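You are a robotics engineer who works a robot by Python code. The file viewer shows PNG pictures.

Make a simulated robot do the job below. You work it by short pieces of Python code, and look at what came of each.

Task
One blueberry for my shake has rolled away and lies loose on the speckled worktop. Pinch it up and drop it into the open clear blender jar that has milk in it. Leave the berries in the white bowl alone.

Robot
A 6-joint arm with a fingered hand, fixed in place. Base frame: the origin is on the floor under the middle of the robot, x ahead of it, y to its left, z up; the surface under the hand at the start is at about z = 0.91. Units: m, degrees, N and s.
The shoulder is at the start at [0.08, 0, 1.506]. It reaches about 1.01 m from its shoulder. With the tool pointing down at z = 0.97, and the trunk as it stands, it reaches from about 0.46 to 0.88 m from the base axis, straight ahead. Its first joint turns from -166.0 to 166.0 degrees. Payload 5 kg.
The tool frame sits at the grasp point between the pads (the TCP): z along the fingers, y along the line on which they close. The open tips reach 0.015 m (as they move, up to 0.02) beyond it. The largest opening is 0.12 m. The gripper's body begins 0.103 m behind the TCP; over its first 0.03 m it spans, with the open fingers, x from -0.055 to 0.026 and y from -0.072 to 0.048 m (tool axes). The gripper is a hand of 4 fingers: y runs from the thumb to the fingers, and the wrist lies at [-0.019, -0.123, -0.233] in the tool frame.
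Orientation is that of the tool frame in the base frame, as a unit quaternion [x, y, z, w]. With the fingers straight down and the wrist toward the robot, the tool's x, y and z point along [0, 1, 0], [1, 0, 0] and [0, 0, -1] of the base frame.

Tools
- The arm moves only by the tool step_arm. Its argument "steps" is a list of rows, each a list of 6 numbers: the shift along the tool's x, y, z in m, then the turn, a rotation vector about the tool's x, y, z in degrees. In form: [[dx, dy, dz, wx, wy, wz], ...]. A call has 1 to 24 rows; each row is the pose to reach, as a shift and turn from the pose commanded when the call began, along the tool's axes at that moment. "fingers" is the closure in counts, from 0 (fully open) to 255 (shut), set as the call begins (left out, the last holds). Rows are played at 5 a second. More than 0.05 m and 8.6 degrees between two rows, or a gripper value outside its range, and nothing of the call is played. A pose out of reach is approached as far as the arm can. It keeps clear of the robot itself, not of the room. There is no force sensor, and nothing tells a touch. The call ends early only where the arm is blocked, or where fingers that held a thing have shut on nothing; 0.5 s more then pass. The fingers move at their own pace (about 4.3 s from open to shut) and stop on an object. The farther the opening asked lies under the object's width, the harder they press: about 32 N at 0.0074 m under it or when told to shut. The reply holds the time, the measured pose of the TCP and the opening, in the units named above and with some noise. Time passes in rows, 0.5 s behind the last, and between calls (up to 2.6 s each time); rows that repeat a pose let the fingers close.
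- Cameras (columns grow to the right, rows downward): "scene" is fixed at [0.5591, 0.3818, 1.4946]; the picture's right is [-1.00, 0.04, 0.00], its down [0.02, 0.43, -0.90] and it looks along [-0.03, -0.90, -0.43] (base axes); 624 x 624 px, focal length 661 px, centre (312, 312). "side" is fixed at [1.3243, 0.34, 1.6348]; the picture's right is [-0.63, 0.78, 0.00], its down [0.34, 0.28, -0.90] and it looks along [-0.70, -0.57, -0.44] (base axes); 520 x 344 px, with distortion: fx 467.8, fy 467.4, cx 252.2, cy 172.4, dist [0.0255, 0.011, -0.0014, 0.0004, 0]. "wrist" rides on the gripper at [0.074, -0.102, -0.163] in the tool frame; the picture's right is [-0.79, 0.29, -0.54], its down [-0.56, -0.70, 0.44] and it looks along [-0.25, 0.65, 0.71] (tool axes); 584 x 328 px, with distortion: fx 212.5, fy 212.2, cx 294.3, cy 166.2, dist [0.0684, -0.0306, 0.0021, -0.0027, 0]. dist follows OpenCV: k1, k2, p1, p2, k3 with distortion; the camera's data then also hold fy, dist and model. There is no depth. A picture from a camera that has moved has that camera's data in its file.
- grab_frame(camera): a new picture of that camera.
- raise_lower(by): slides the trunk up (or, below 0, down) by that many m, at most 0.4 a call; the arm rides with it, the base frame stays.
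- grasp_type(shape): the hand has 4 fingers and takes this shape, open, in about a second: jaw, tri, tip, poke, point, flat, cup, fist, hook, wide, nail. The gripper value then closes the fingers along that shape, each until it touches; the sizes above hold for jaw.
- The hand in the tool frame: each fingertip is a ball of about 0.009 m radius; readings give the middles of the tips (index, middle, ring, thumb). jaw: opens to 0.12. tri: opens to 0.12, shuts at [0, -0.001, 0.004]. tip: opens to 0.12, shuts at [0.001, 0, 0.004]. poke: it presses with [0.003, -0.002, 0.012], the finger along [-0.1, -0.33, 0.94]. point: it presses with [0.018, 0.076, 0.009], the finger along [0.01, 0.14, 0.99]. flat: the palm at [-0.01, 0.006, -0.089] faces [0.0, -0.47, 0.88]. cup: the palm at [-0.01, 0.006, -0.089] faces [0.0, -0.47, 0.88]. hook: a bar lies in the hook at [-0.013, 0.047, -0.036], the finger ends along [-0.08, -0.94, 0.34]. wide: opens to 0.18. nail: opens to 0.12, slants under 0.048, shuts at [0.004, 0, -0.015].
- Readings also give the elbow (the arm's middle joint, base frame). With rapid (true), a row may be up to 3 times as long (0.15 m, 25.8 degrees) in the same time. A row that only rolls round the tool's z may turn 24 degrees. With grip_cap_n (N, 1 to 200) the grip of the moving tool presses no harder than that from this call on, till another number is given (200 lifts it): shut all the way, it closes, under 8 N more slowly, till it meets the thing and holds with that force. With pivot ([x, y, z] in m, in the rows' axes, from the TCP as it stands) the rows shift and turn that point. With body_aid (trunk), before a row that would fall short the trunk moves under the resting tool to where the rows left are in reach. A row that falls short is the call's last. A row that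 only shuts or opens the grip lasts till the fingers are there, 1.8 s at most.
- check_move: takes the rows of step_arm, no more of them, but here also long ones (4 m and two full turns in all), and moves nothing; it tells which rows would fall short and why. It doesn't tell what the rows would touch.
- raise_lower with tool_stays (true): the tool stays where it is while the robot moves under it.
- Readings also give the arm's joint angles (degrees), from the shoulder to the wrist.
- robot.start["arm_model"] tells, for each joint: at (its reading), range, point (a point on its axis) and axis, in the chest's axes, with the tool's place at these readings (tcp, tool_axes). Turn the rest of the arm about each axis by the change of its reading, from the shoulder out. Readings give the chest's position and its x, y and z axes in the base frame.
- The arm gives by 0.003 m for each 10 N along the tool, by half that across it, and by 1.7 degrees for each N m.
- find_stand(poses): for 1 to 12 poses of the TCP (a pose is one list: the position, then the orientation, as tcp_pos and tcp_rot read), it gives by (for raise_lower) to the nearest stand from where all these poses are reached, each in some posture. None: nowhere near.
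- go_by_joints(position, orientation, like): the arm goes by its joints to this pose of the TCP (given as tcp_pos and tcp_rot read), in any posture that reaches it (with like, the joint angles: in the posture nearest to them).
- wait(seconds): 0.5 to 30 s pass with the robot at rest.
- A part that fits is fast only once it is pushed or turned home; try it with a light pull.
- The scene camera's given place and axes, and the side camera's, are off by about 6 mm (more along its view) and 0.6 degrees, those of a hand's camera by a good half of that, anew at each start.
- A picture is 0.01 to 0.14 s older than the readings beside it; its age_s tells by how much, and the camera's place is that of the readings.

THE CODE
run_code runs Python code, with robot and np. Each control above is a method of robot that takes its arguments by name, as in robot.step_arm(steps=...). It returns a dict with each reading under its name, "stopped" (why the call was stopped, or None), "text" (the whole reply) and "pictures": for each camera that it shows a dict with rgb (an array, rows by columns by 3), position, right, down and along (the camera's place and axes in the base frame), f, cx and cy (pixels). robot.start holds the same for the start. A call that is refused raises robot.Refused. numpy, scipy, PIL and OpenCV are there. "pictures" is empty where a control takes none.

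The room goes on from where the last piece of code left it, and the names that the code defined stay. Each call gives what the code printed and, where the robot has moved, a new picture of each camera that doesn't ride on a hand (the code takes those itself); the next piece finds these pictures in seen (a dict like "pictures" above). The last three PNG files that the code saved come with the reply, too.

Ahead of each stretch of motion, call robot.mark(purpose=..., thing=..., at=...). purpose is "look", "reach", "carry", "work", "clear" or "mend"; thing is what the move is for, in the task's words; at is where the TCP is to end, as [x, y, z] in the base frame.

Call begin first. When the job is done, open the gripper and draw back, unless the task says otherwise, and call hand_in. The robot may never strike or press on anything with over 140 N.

Request:
begin()

```text
The code runs in /workdir/runs/start0.
clock: 0.0
tcp_pos: [0.5869, -0.4092, 1.3152]
tcp_rot: [0.707, 0.707, 0.002, 0.0]
finger_gap: 0.1194
shape: jaw
fingertips: [[0.0088, 0.0685, 0.0039], [-0.0137, 0.069, 0.0051], [-0.0363, 0.0691, 0.0001], [0.0005, -0.0693, 0.0023]]
joint angles: [47.0, 52.2, 0.0, 95.0, 29.0, -116.4, -26.8]
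elbow: [0.3152, -0.253, 1.2866]
trunk travel left (down, up): [-0.785, 0.055]
chest position: [0.0008, -0.0172, 1.5064]
chest axes: [[1.0, 0.0002, -0.0004], [-0.0002, 0.9999, 0.0119], [0.0004, -0.0119, 0.9999]]
at 0 s; pictures: scene, side
```

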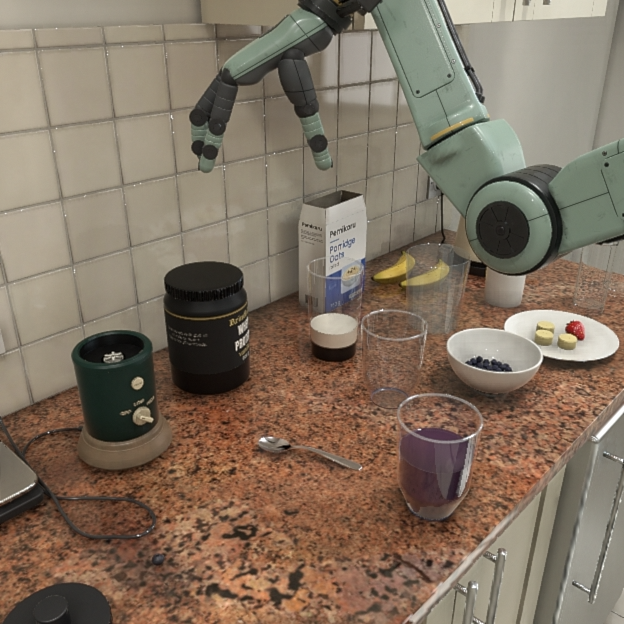

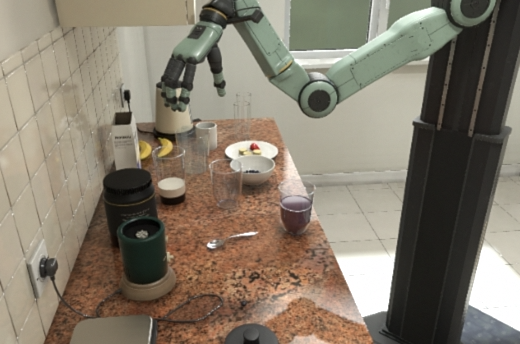

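```python
from PIL import Image
import cv2
print(robot.start.keys())
print(robot.start['arm_model'])
P={}
for c in ['scene','side','wrist']:
    r=robot.grab_frame(camera=c)
    p=r['pictures'][c]; P[c]=p
    print(c,{k:v for k,v in p.items() if k!='rgb'})
Image.fromarray(P['scene']['rgb']).resize((1560,1560),Image.LANCZOS).save('scene.png')
Image.fromarray(P['side']['rgb']).resize((1560,1032),Image.LANCZOS).save('side.png')
Image.fromarray(P['wrist']['rgb']).resize((1752,984),Image.LANCZOS).save('wrist.png')
```

```text
dict_keys(['stopped', 'text', 'clock', 'tcp_pos', 'tcp_rot', 'finger_gap', 'shape', 'fingertips', 'joint angles', 'elbow', 'trunk travel left (down, up)', 'chest position', 'chest axes', 'pictures', 'arm_model'])
{'at': [46.96, 52.19, 0.0, 95.04, 29.02, -116.4, -26.81], 'range': [[-164.0, 164.0], [-66.0, 124.0], [0.0, 0.0], [2.0, 147.0], [-164.0, 164.0], [-115.0, 115.0], [-172.0, 172.0]], 'point': [[0.0794, 0.0192, 0.1035], [0.0794, 0.0179, -0.0015], [0.1453, -0.0535, -0.0755], [0.3152, -0.2371, -0.2173], [0.3776, -0.3031, -0.146], [0.4629, -0.3921, 0.0494], [0.5051, -0.3934, -0.0064]], 'axis': [[0.0004, -0.0119, -0.9999], [-0.7309, -0.6825, 0.0079], [0.0, 0.0, 0.0], [-0.7309, -0.6825, 0.0079], [0.369, -0.3855, 0.8457], [-0.3606, -0.898, -0.2519], [0.6032, -0.0185, -0.7974]], 'slides': [False, False, False, False, False, False, False], 'tcp': [0.5862, -0.3781, -0.1837], 'tool_axes': [[0.001, 0.9997, -0.0225], [1.0, -0.0009, 0.0017], [0.0017, -0.0225, -0.9997]]}
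scene {'position': array([0.5591, 0.3818, 1.4946]), 'right': array([-0.9993,  0.0363,  0.    ]), 'down': array([ 0.0157,  0.4322, -0.9017]), 'along': array([-0.0327, -0.9011, -0.4324]), 'f': 660.6, 'cx': 312.0, 'cy': 312.0, 'age_s': 0.107}
side {'position': array([1.3243, 0.34  , 1.6348]), 'right': array([-0.6299,  0.7767,  0.    ]), 'down': array([ 0.3399,  0.2757, -0.8991]), 'along': array([-0.6984, -0.5663, -0.4377]), 'f': 467.8, 'cx': 252.2, 'cy': 172.4, 'fy': 467.4, 'dist': array([ 0.0255,  0.011 , -0.0014,  0.0004,  0.    ]), 'model': 'radial', 'age_s': 0.093}
wrist {'position': array([ 0.4858, -0.3366,  1.4781]), 'right': array([ 0.2874, -0.7905,  0.541 ]), 'down': array([-0.7003, -0.5587, -0.4443]), 'along': array([ 0.6534, -0.2512, -0.7141]), 'f': 212.5, 'cx': 294.3, 'cy': 166.2, 'fy': 212.2, 'dist': array([ 0.0684, -0.0306,  0.0021, -0.0027,  0.    ]), 'model': 'radial', 'age_s': 0.094}
at 0 s; pictures: scene.png, side.png, wrist.png
```

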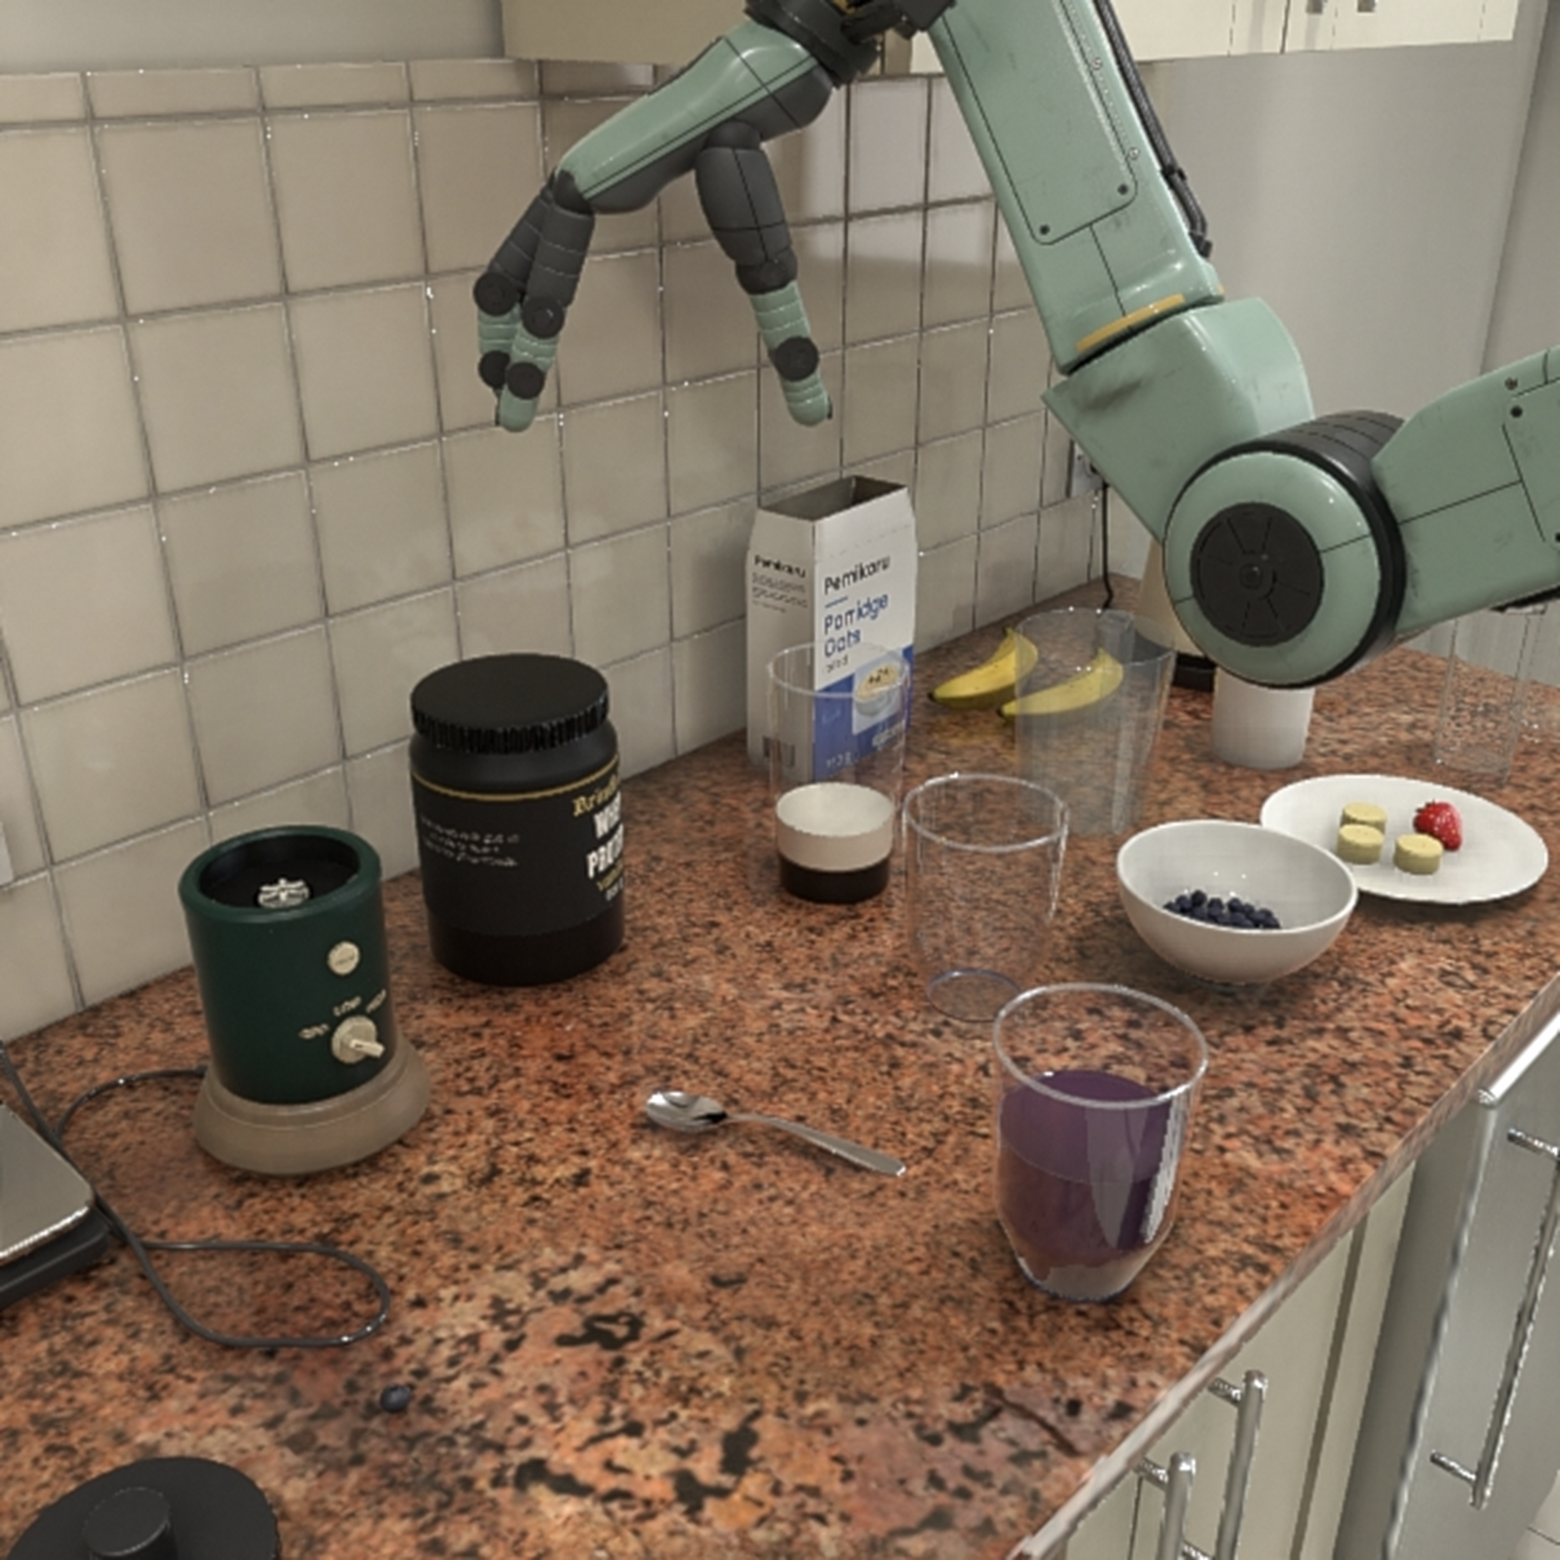

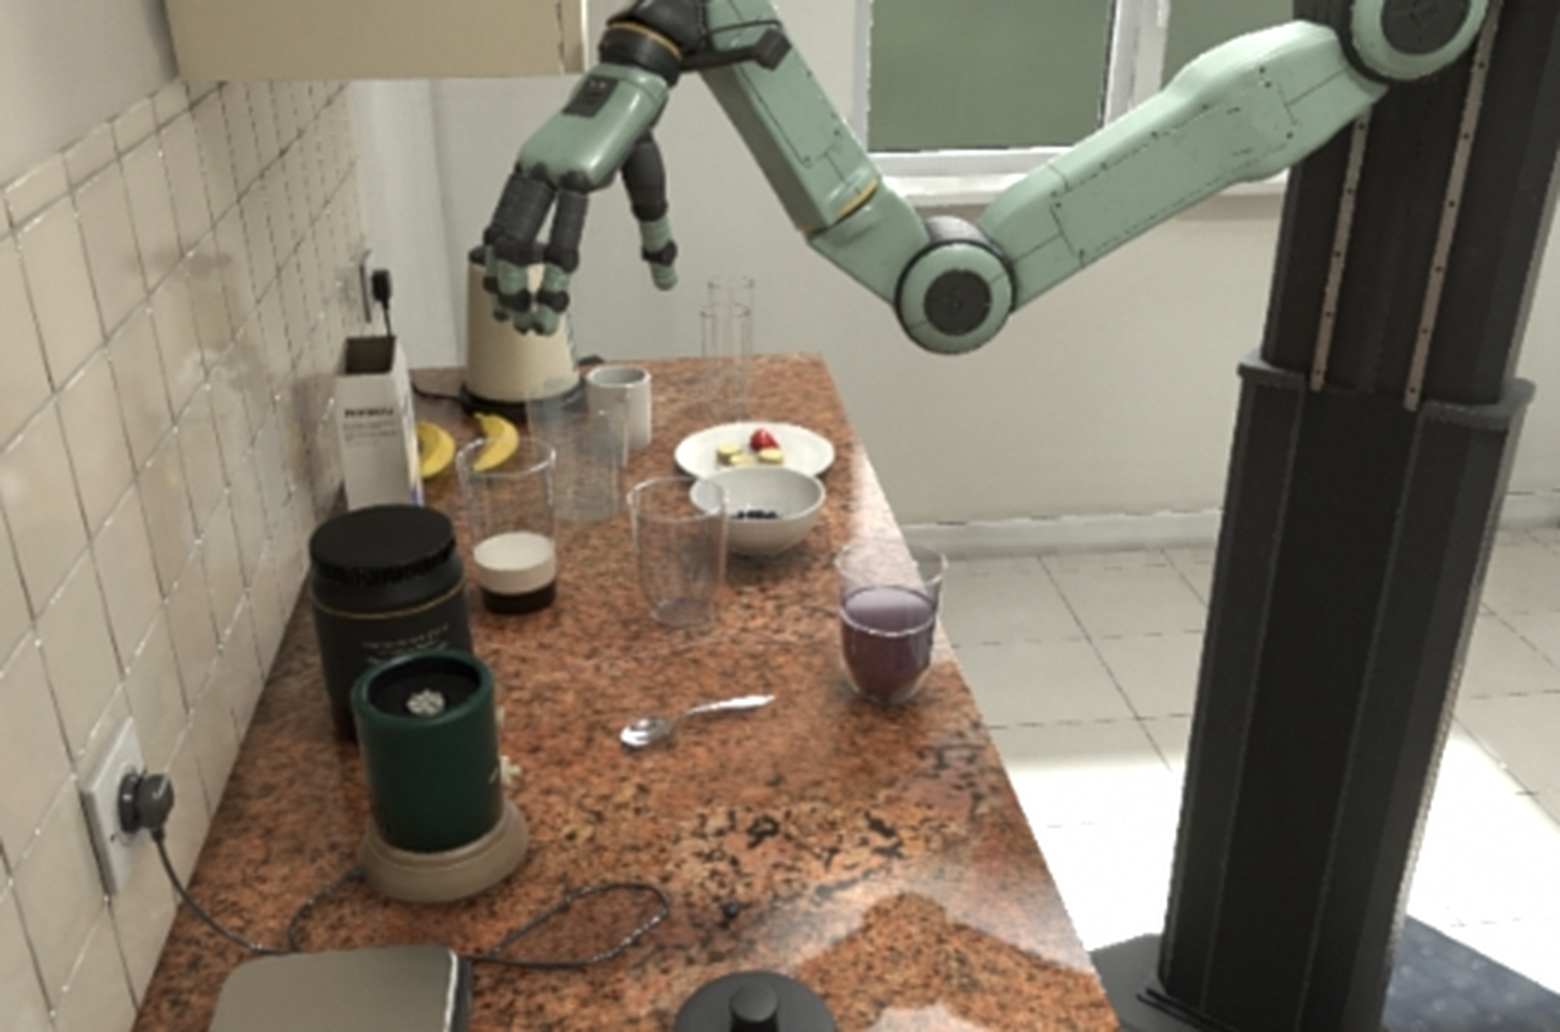

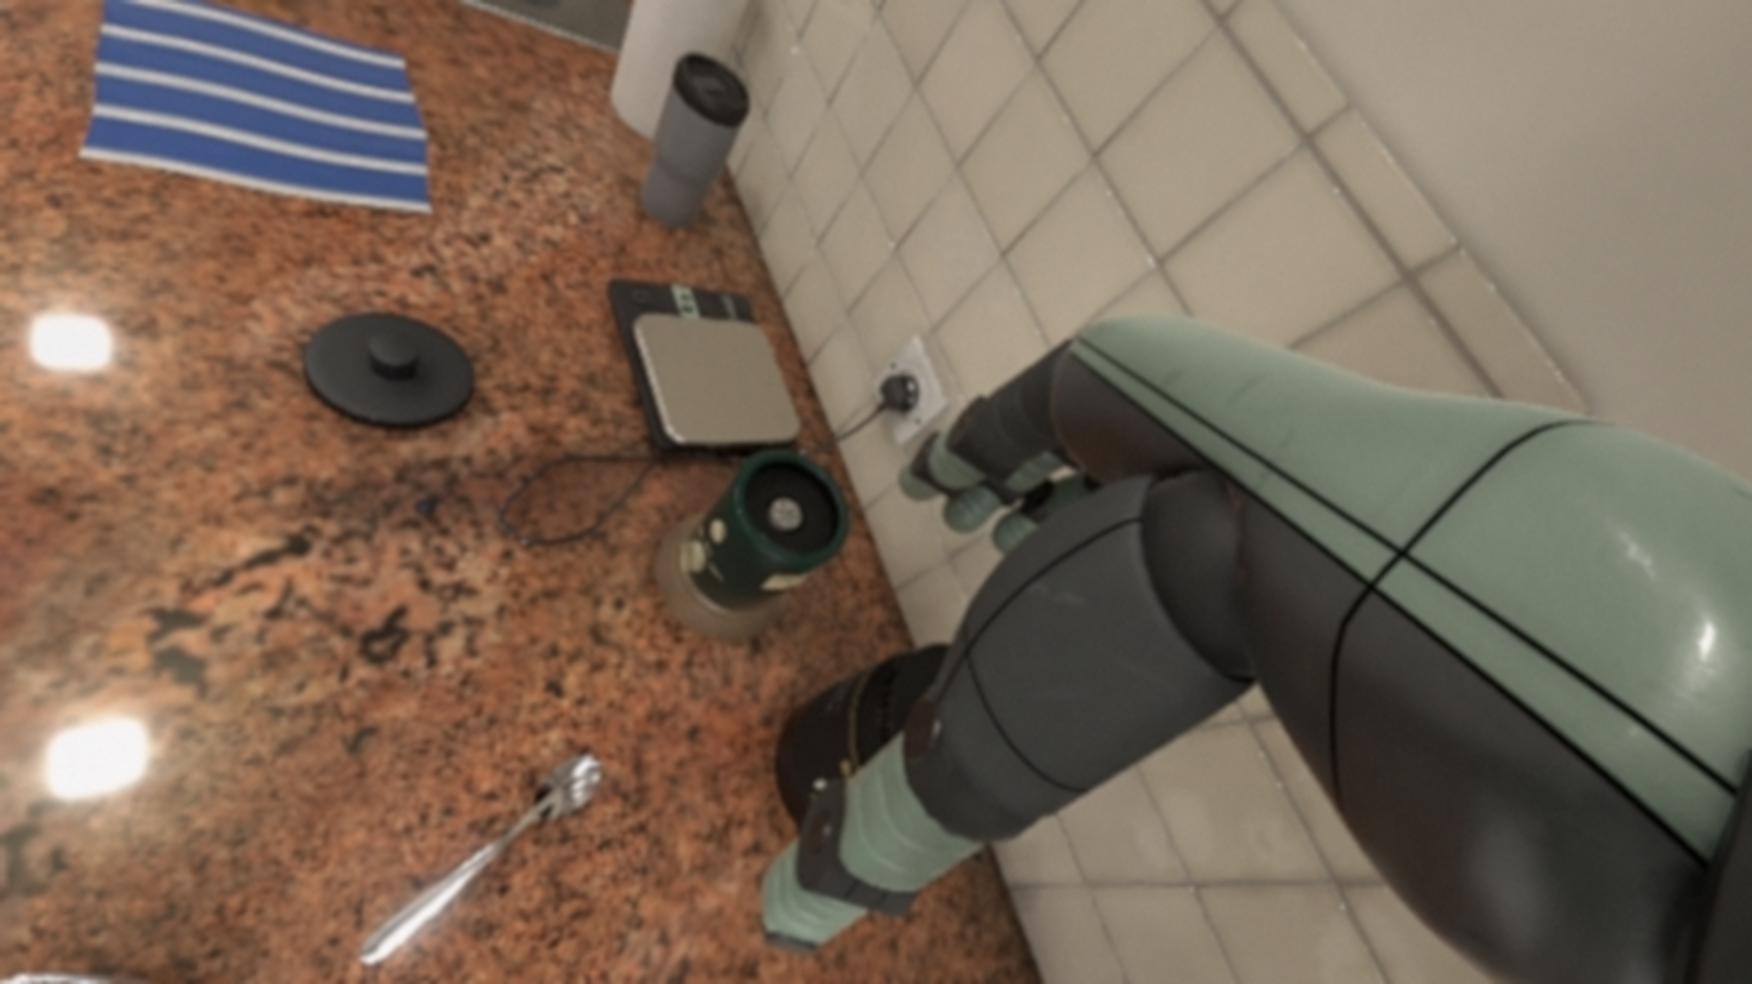

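```python
from scipy.spatial.transform import Rotation as Rot
def avg(c,n=8):
    ims=[];ps=[]
    for i in range(n):
        r=robot.grab_frame(camera=c); p=r['pictures'][c]; ims.append(p['rgb'].astype(float)); ps.append(p)
    q=dict(p); q['rgb']=np.mean(ims,0).round().astype(np.uint8)
    for k in ['position','right','down','along']: q[k]=np.mean([pp[k] for pp in ps],0)
    return q
A0={c:avg(c) for c in ['scene','side','wrist']}
def K(p): return np.array([[p['f'],0,p['cx']],[0,p.get('fy',p['f']),p['cy']],[0,0,1.]])
def D(p): return np.array(p.get('dist',np.zeros(5)),float)
def RC(p): return np.array([p['right'],p['down'],p['along']]).T
def ray(p,uv):
    x=cv2.undistortPoints(np.array([[uv]],float),K(p),D(p))[0,0]
    d=RC(p)@np.array([x[0],x[1],1]); return np.array(p['position']),d/np.linalg.norm(d)
def proj(p,X):
    X=np.atleast_2d(X); Y=(X-p['position'])@RC(p)
    return cv2.projectPoints(Y.astype(float),np.zeros(3),np.zeros(3),K(p),D(p))[0][:,0]
def onz(p,uv,z):
    o,d=ray(p,uv); return o+d*(z-o[2])/d[2]
def tri(rs):
    M=np.zeros((3,3));b=np.zeros(3)
    for o,d in rs:
        Q=np.eye(3)-np.outer(d,d);M+=Q;b+=Q@o
    X=np.linalg.solve(M,b)
    return X,[float(np.linalg.norm(np.cross(X-o,d))) for o,d in rs]
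def crop(p,c,h,s,gam=1.0):
    x0,y0=int(c[0]-h),int(c[1]-h)
    im=np.array(Image.fromarray(p['rgb']).crop((x0,y0,x0+2*h,y0+2*h)).resize((2*h*s,2*h*s),Image.BICUBIC))
    im=(255*(im/255.)**gam).astype(np.uint8).copy()
    st=10 if h>15 else 5
    for u in range((x0//st+1)*st,x0+2*h,st):
        X=int((u-x0+.5)*s); cv2.line(im,(X,0),(X,8),(0,255,0),1); cv2.putText(im,str(u),(X-12,20),0,.4,(0,255,0),1)
    for v in range((y0//st+1)*st,y0+2*h,st):
        Y=int((v-y0+.5)*s); cv2.line(im,(0,Y),(8,Y),(0,255,0),1); cv2.putText(im,str(v),(10,Y+4),0,.4,(0,255,0),1)
    return im
Image.fromarray(np.hstack([crop(A0['scene'],(158,559),20,14,.7),crop(A0['side'],(243,303),20,14,.7),crop(A0['wrist'],(142,168),20,14,.7)])).save('a.png')
Image.fromarray(np.hstack([crop(A0['scene'],(334,308),64,7),crop(A0['side'],(171,175),32,14)])).save('b.png')
Image.fromarray(A0['scene']['rgb'][330:624]).resize((1872,882),Image.LANCZOS).save('c.png')
```

```text
at 0 s; pictures: a.png, b.png, c.png
```

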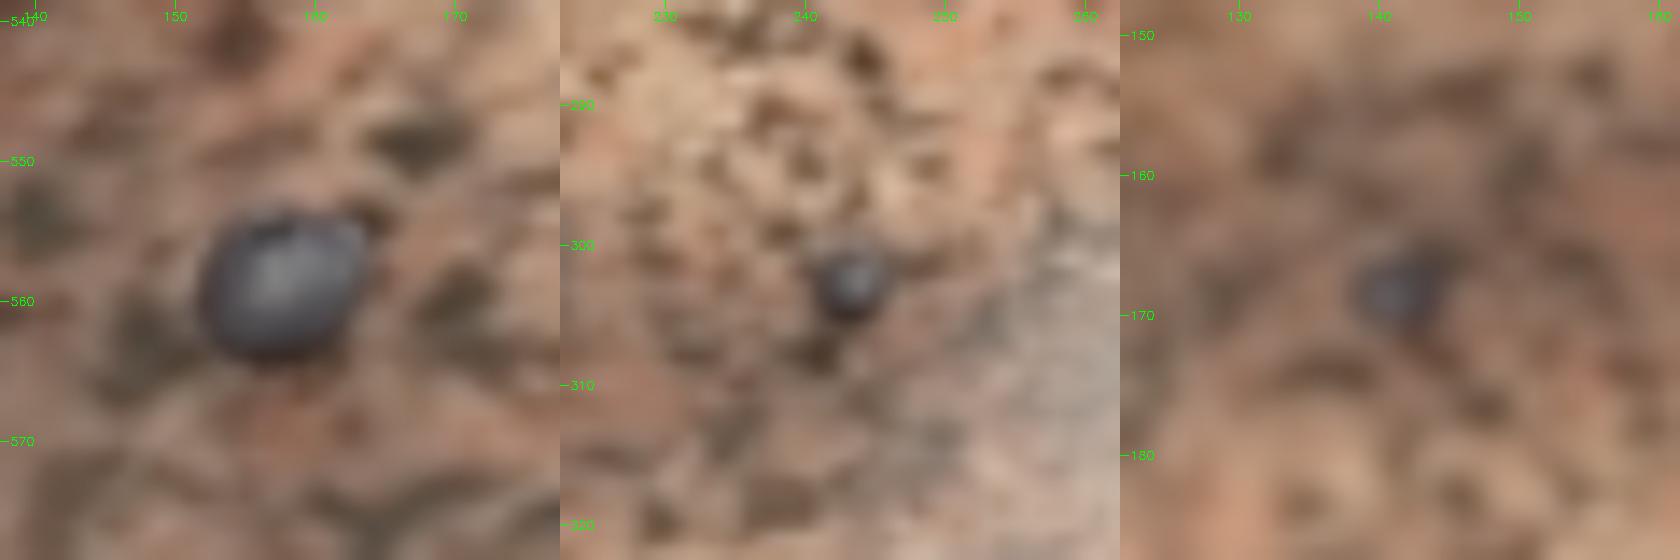

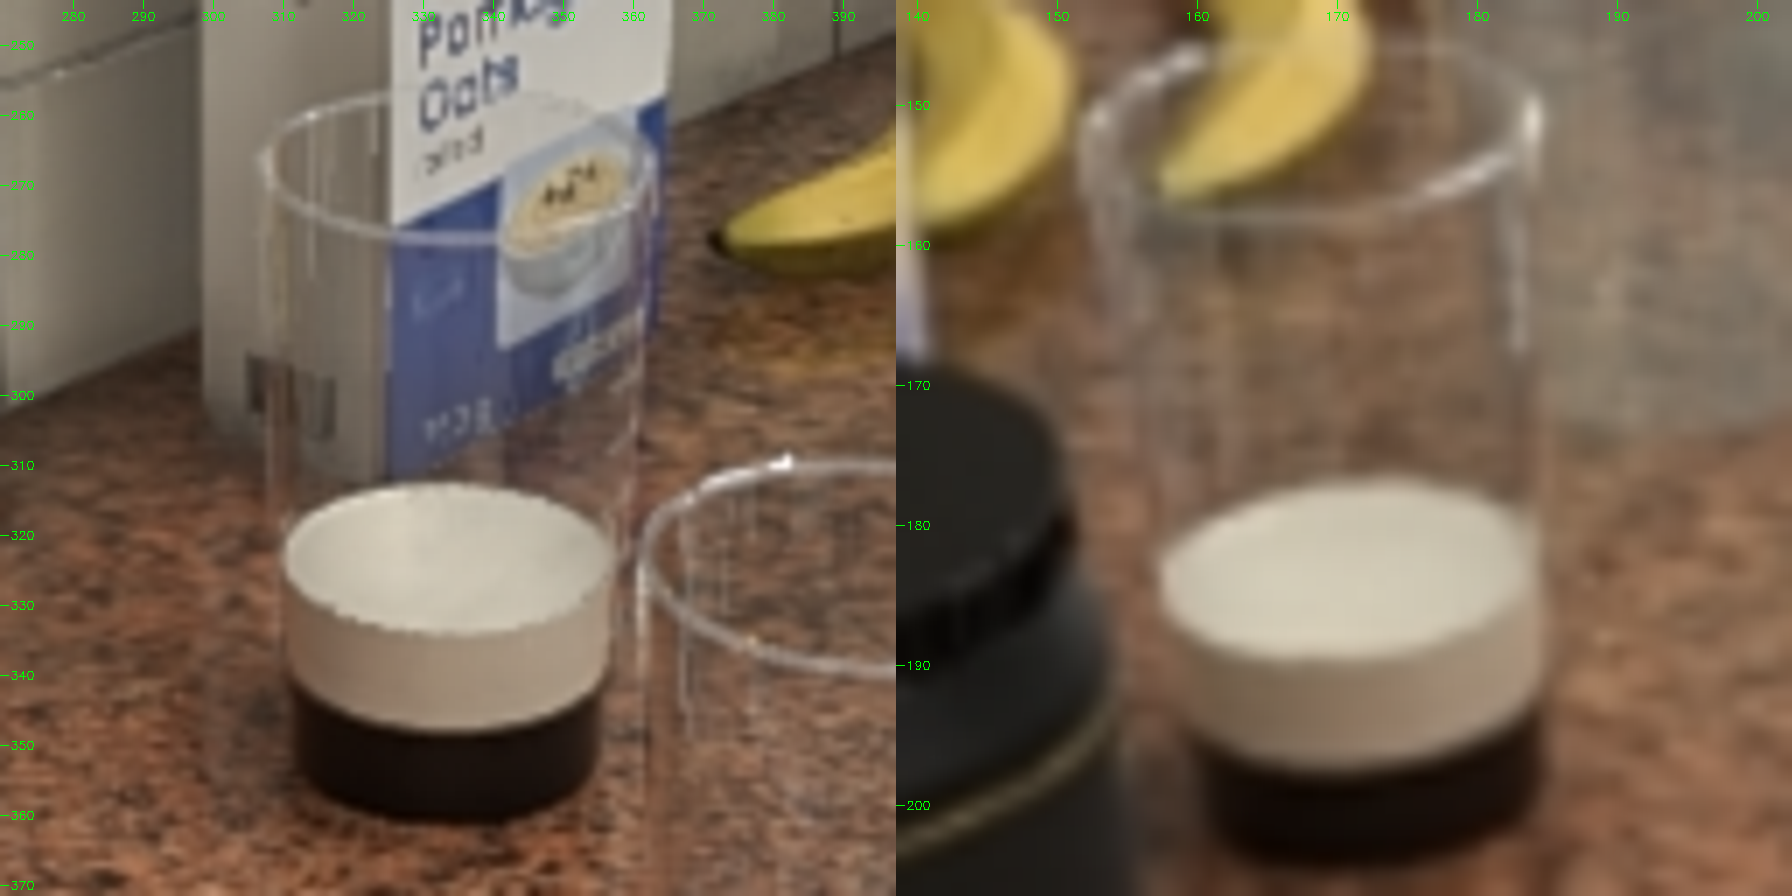

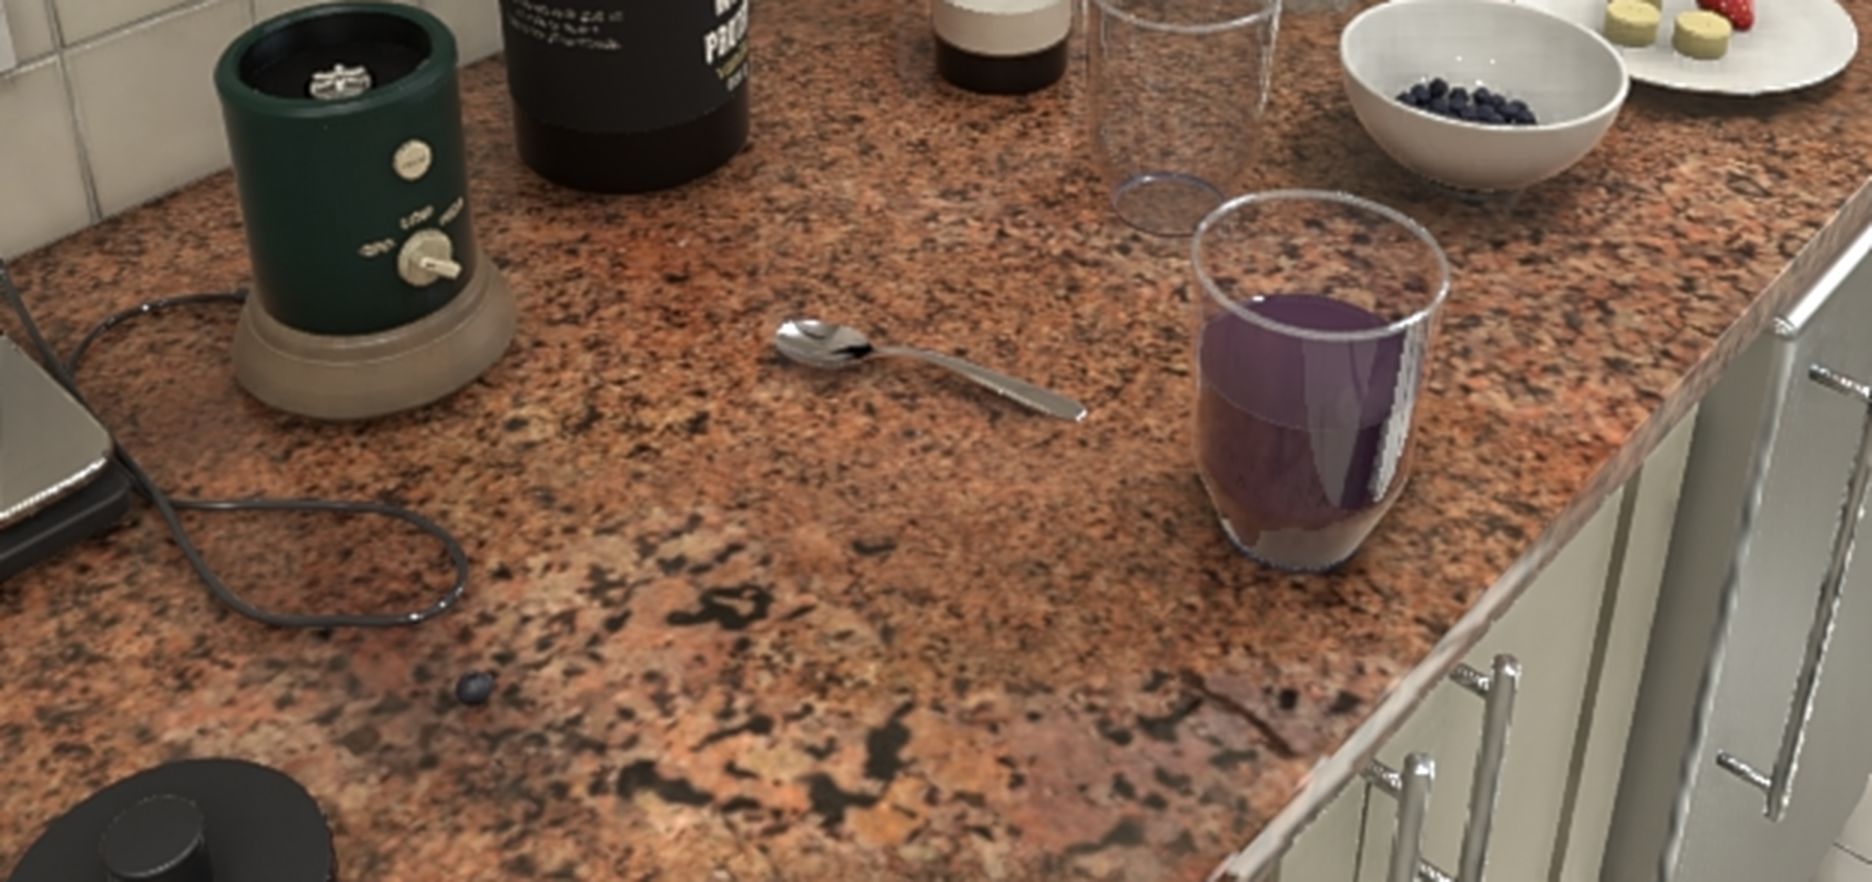

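```python
S,Sd,W=A0['scene'],A0['side'],A0['wrist']
ub={'scene':(157.5,559),'side':(243.2,302.6),'wrist':(141.5,168.3)}
print(tri([ray(A0[c],ub[c]) for c in ub]))
for c in ub: print(c,onz(A0[c],ub[c],.916))
print('rim',tri([ray(S,(335,267)),ray(Sd,(168.5,151.8))]))
print('milk',tri([ray(S,(333.7,323)),ray(Sd,(170.8,183))]))
for n,a,b in [('blender',(112.5,348),(141,229)),('whey',(204,276),(128,179)),('purple',(440,417),(296.5,187)),('empty',(394,324),(225.5,165.5)),('oats',(333,198),(123,119)),('lid',(50,607),(251,331)),('spoon',(361,467),(257,233)),('jug',(437,255),(192,134))]:
    print(n,tri([ray(S,a),ray(Sd,b)]))
r0=robot.start
def tips(r): return np.array(r['tcp_pos'])+Rot.from_quat(r['tcp_rot']).apply(np.array(r['fingertips']))
T=tips(r0); print(T)
def cropm(p,c,h,s,pts=(),rad=.009,gam=1):
    im=crop(p,c,h,s,gam); x0,y0=int(c[0]-h),int(c[1]-h)
    for X in pts:
        u=proj(p,X)[0]; z=(X-p['position'])@p['along']
        cv2.circle(im,(int((u[0]-x0+.5)*s),int((u[1]-y0+.5)*s)),int(rad*p['f']/z*s),(255,0,0),1)
    return im
Image.fromarray(np.hstack([cropm(S,(262,140),80,6,T),cropm(Sd,(195,90),40,12,T)])).save('a.png')
Image.fromarray(cropm(W,(300,230),100,5,T)).save('b.png')
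print('edge',onz(S,(415,620),.91),onz(S,(620,392),.91),'wall',onz(S,(0,416),.91),onz(S,(290,293),.91))
```

```text
(array([ 0.71311523, -0.18324179,  0.91848967]), [0.003941046050924703, 0.003718746899430467, 0.0028612927232456445])
scene [ 0.71465052 -0.1805906   0.916     ]
side [ 0.70608171 -0.18714781  0.916     ]
wrist [ 0.71528986 -0.18519606  0.916     ]
rim (array([ 0.48178939, -0.66596519,  1.07636613]), [4.140950384815807e-05, 4.1409503848236614e-05])
milk (array([ 0.48227964, -0.66697638,  0.97002807]), [0.0009646520240512051, 0.0009646520240512452])
blender (array([ 0.79789098, -0.40383165,  1.06847178]), [0.0003090332013291374, 0.00030903320132919074])
whey (array([ 0.69366195, -0.58027291,  1.09684839]), [0.0014352417569545408, 0.0014352417569542465])
purple (array([ 0.38262178, -0.26861259,  1.04486311]), [0.003288804921546432, 0.0032888049215463967])
empty (array([ 0.40212579, -0.50884648,  1.04671079]), [0.001681464786623667, 0.0016814647866236403])
oats (array([ 0.47216432, -0.88733012,  1.13099194]), [0.003080829559733661, 0.0030808295597334412])
lid (array([ 0.79741855, -0.08735439,  0.95891627]), [0.004349492791015638, 0.004349492791015751])
spoon (array([ 0.46579502, -0.33851208,  0.91379054]), [0.0009471341238082901, 0.0009471341238082867])
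jug (array([ 0.28326578, -0.77161535,  1.05160701]), [0.003750623150714564, 0.003750623150714628])
[[ 0.65541072 -0.40038928  1.3115187 ]
 [ 0.65591421 -0.42288579  1.31025648]
 [ 0.65600015 -0.44549985  1.31519279]
 [ 0.51760678 -0.40869322  1.31270539]]
edge [ 0.43489489 -0.09388736  0.91      ] [ 0.02294619 -0.51608194  0.91      ] wall [ 1.0087169 -0.4835644  0.91     ] [ 0.55928436 -0.93382649  0.91      ]
at 0 s; pictures: a.png, b.png
```

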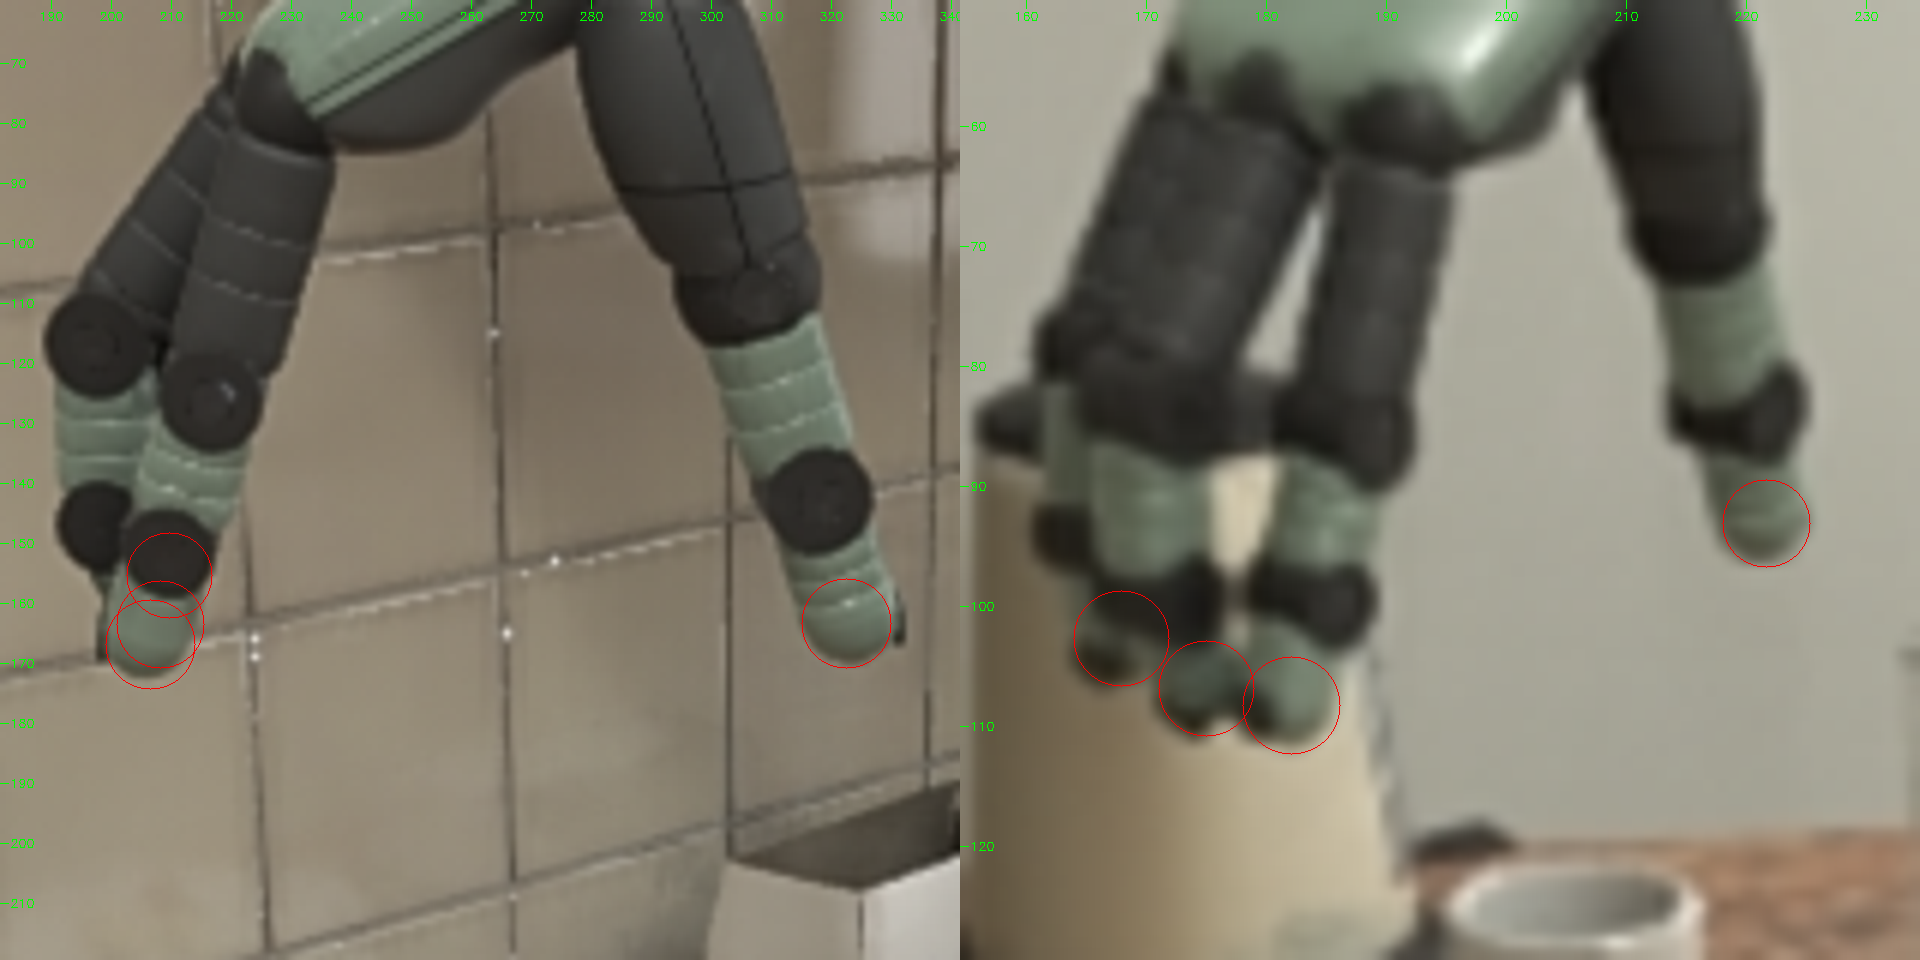

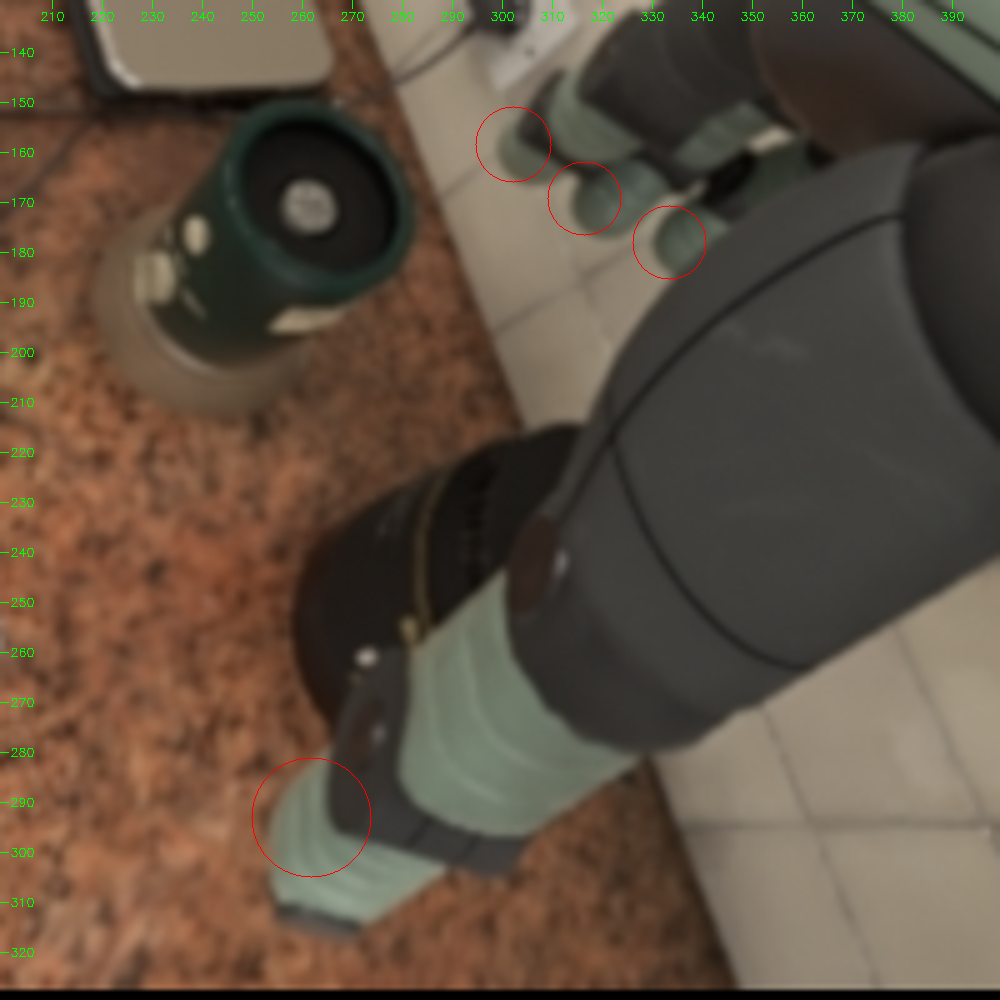

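```python
print('cab wall corner',tri([ray(S,(202,23)),ray(Sd,(60,26))]))
zc=tri([ray(S,(202,23)),ray(Sd,(60,26))])[0][2]
print('cab front',onz(Sd,(194,24),zc))
def state(n=10):
    rs=[robot.grab_frame(camera='side') for i in range(n)]
    r=dict(rs[-1])
    r['tcp_pos']=np.mean([x['tcp_pos'] for x in rs],0); r['sd']=np.std([x['tcp_pos'] for x in rs],0)
    r['tcp_rot']=Rot.from_quat([x['tcp_rot'] for x in rs]).mean().as_quat()
    r['fingertips']=np.mean([x['fingertips'] for x in rs],0)
    r['finger_gap']=np.mean([x['finger_gap'] for x in rs],0)
    return r
r=robot.grab_frame(camera='side'); print(r.keys(), r['text'])
def Ryaw(a): return Rot.from_euler('z',a,degrees=True)*Rot.from_matrix(np.array([[0,1,0],[1,0,0],[0,0,-1.]]).T)
cmd_p=np.array(r0['tcp_pos']); cmd_R=Rot.from_quat(r0['tcp_rot'])
def rows(ps,Rs,p0=None,R0=None):
    p0=cmd_p if p0 is None else p0; R0=cmd_R if R0 is None else R0
    return [[float(v) for v in np.r_[R0.inv().apply(np.array(p)-p0),(R0.inv()*R).as_rotvec(degrees=True)]] for p,R in zip(ps,Rs)]
for y in [0,-15]:
    print(robot.check_move(steps=rows([[.713,-.184,.98],[.713,-.184,.922],[.70,-.2,1.14],[.482,-.666,1.14],[.482,-.666,1.09]],[Ryaw(y)]*3+[Ryaw(-50)]*2))['text'])
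```

```text
cab wall corner (array([ 0.69337909, -0.77659294,  1.45321987]), [0.0013288843552634354, 0.0013288843552634098])
cab front [ 0.46330708 -0.54701256  1.45321987]
dict_keys(['stopped', 'text', 'taken', 'pictures']) taken
every row is in reach
fingertips at the last pose, as now bent (base frame): [[0.53, -0.712, 1.086], [0.514, -0.727, 1.085], [0.497, -0.741, 1.09], [0.436, -0.612, 1.088]]
every row is in reach
fingertips at the last pose, as now bent (base frame): [[0.53, -0.712, 1.086], [0.514, -0.727, 1.085], [0.497, -0.741, 1.09], [0.436, -0.612, 1.088]]
at 0 s; pictures: scene, side
```

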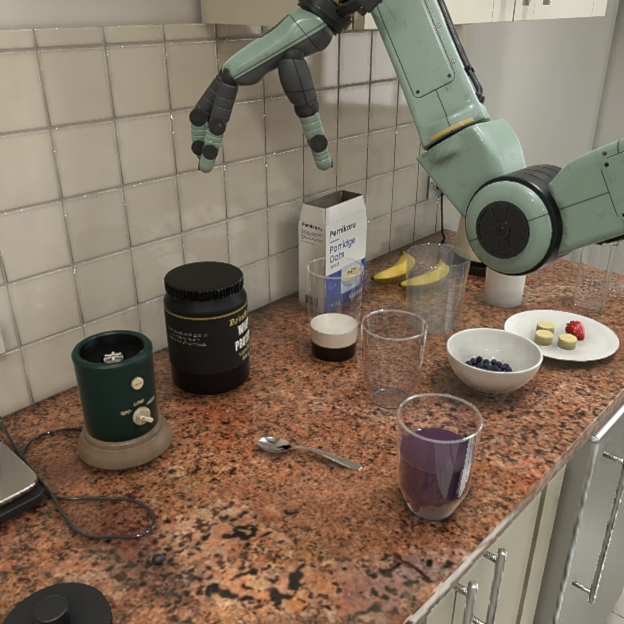

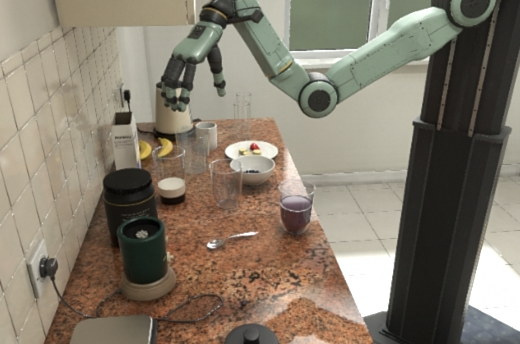

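```python
from scipy.optimize import least_squares
am=r0['arm_model']
CP=np.array(r0['chest position']); CA=np.array(r0['chest axes']).T
def fk(q):
    R=np.eye(3); t=np.zeros(3); pts=[]
    for i in range(7):
        p=np.array(am['point'][i]); a=np.array(am['axis'][i])
        pts.append(R@p+t)
        Ri=Rot.from_rotvec(a*np.radians(q[i]-am['at'][i])).as_matrix()
        t=t+R@(p-Ri@p); R=R@Ri
    tcp=R@np.array(am['tcp'])+t; RT=R@np.array(am['tool_axes']).T
    return CP+CA@tcp,Rot.from_matrix(CA@RT),CP+np.array(pts)@CA.T
def ik(p,R,q0):
    def f(x):
        q=np.insert(x,2,0); a,b,_=fk(q); return np.r_[(a-p)*100,(b.inv()*R).as_rotvec()*30]
    s=least_squares(f,np.delete(q0,2)); return np.insert(s.x,2,0),s.cost
np.set_printoptions(precision=4,suppress=True,linewidth=160)
print(fk(am['at']))
def bez(cp,t):
    cp=[np.array(c,float) for c in cp]
    while len(cp)>1: cp=[a*(1-t)+b*t for a,b in zip(cp[:-1],cp[1:])]
    return cp[0]
ease=lambda t:t*t*(3-2*t)
from scipy.spatial.transform import Slerp
def path(cps,R1,n):
    sl=Slerp([0,1],Rot.concatenate([cmd_R,R1])); ts=[ease((i+1)/n) for i in range(n)]
    return [bez([cmd_p]+cps,t) for t in ts],[sl(t) for t in ts]
ps,Rs=path([[.63,-.28,1.25],[.713,-.184,1.12],[.713,-.184,.965]],Ryaw(0),18)
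q=np.array(am['at'])
for p,R in zip(ps,Rs):
    q,c=ik(p,R,q); print(p,q.round(0),fk(q)[2][3])
print(robot.check_move(steps=rows(ps,Rs))['text'])
for p,y in [([.713,-.184,.922],0),([.68,-.22,1.1],-5),([.6,-.4,1.12],-25),([.482,-.666,1.10],-50),([.482,-.666,1.10],-35)]:
    q,c=ik(np.array(p),Ryaw(y),q); print(p,q.round(0),fk(q)[2][3],fk(q)[2][5])
```

```text
(array([ 0.587, -0.393,  1.318]), Rotation.from_matrix(array([[ 0.0008,  1.    ,  0.0013],
                            [ 0.9999, -0.0007, -0.0106],
                            [-0.0106,  0.0013, -0.9999]])), array([[ 0.0802,  0.0008,  1.6101],
       [ 0.0802,  0.0007,  1.5051],
       [ 0.1461, -0.0698,  1.4302],
       [ 0.316 , -0.2516,  1.2862],
       [ 0.3784, -0.3185,  1.3567],
       [ 0.4638, -0.4098,  1.5509],
       [ 0.506 , -0.4104,  1.4951]]))
[ 0.5881 -0.4058  1.3134] [  48.   53.    0.   92.   30. -115.  -28.] [ 0.3128 -0.2575  1.2897]
[ 0.5915 -0.396   1.3083] [  47.   52.    0.   93.   29. -115.  -27.] [ 0.3143 -0.251   1.2837]
[ 0.5971 -0.3811  1.2997] [  46.   50.    0.   95.   28. -115.  -26.] [ 0.3164 -0.2405  1.2744]
[ 0.6049 -0.362   1.2875] [  44.   48.    0.   97.   27. -114.  -25.] [ 0.3184 -0.2266  1.2627]
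[ 0.6147 -0.3401  1.2717] [  41.   46.    0.   99.   26. -113.  -24.] [ 0.3199 -0.2097  1.2493]
[ 0.6263 -0.3165  1.2521] [  39.   43.    0.  100.   24. -111.  -23.] [ 0.3202 -0.1907  1.235 ]
[ 0.6392 -0.2926  1.229 ] [  36.   40.    0.  101.   22. -108.  -23.] [ 0.3188 -0.1708  1.2207]
[ 0.6527 -0.2694  1.2027] [  33.   38.    0.  101.   20. -105.  -22.] [ 0.3155 -0.1511  1.2071]
[ 0.6661 -0.2482  1.1738] [  30.   35.    0.  100.   18. -101.  -21.] [ 0.3105 -0.133   1.1948]
[ 0.6786 -0.2295  1.143 ] [ 28.  33.   0.  98.  16. -97. -21.] [ 0.3046 -0.1173  1.1843]
[ 0.6895 -0.2141  1.1113] [ 26.  31.   0.  95.  15. -92. -21.] [ 0.2983 -0.1045  1.1756]
[ 0.6984 -0.2023  1.0798] [ 24.  29.   0.  92.  14. -87. -20.] [ 0.2923 -0.0946  1.1688]
[ 0.705  -0.1938  1.0498] [ 23.  28.   0.  89.  14. -82. -21.] [ 0.287  -0.0875  1.1636]
[ 0.7093 -0.1885  1.0224] [ 22.  27.   0.  86.  14. -78. -21.] [ 0.2827 -0.0828  1.1598]
[ 0.7117 -0.1856  0.999 ] [ 22.  26.   0.  83.  14. -75. -22.] [ 0.2793 -0.0799  1.1572]
[ 0.7127 -0.1843  0.9809] [ 22.  26.   0.  81.  14. -72. -22.] [ 0.277  -0.0783  1.1555]
[ 0.713  -0.184   0.9691] [ 22.  26.   0.  79.  14. -70. -23.] [ 0.2756 -0.0775  1.1545]
[ 0.713 -0.184  0.965] [ 22.  25.   0.  78.  14. -69. -23.] [ 0.2752 -0.0773  1.1542]
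every row is in reach
fingertips at the last pose, as now bent (base frame): [[0.78, -0.176, 0.96], [0.781, -0.198, 0.959], [0.781, -0.22, 0.964], [0.643, -0.183, 0.962]]
[0.713, -0.184, 0.922] [ 22.  25.   0.  72.  15. -63. -25.] [ 0.2726 -0.0763  1.1526] [ 0.5901 -0.2034  1.1549]
[0.68, -0.22, 1.1] [ 26.  29.   0.  97.  12. -90. -17.] [ 0.2867 -0.0989  1.1665] [ 0.5559 -0.2286  1.3329]
[0.6, -0.4, 1.12] [ 42.  32.   0.  95.  10. -91. -14.] [ 0.2629 -0.1665  1.1797] [ 0.4804 -0.3656  1.3529]
[0.482, -0.666, 1.1] [ 62.  48.   0.  61.   8. -73. -12.] [ 0.2325 -0.2887  1.2597] [ 0.3882 -0.5843  1.3329]
[0.482, -0.666, 1.1] [ 65.  51.   0.  55.  18. -73. -30.] [ 0.2257 -0.3064  1.2777] [ 0.3702 -0.6114  1.3329]
at 0 s; pictures: scene, side
```

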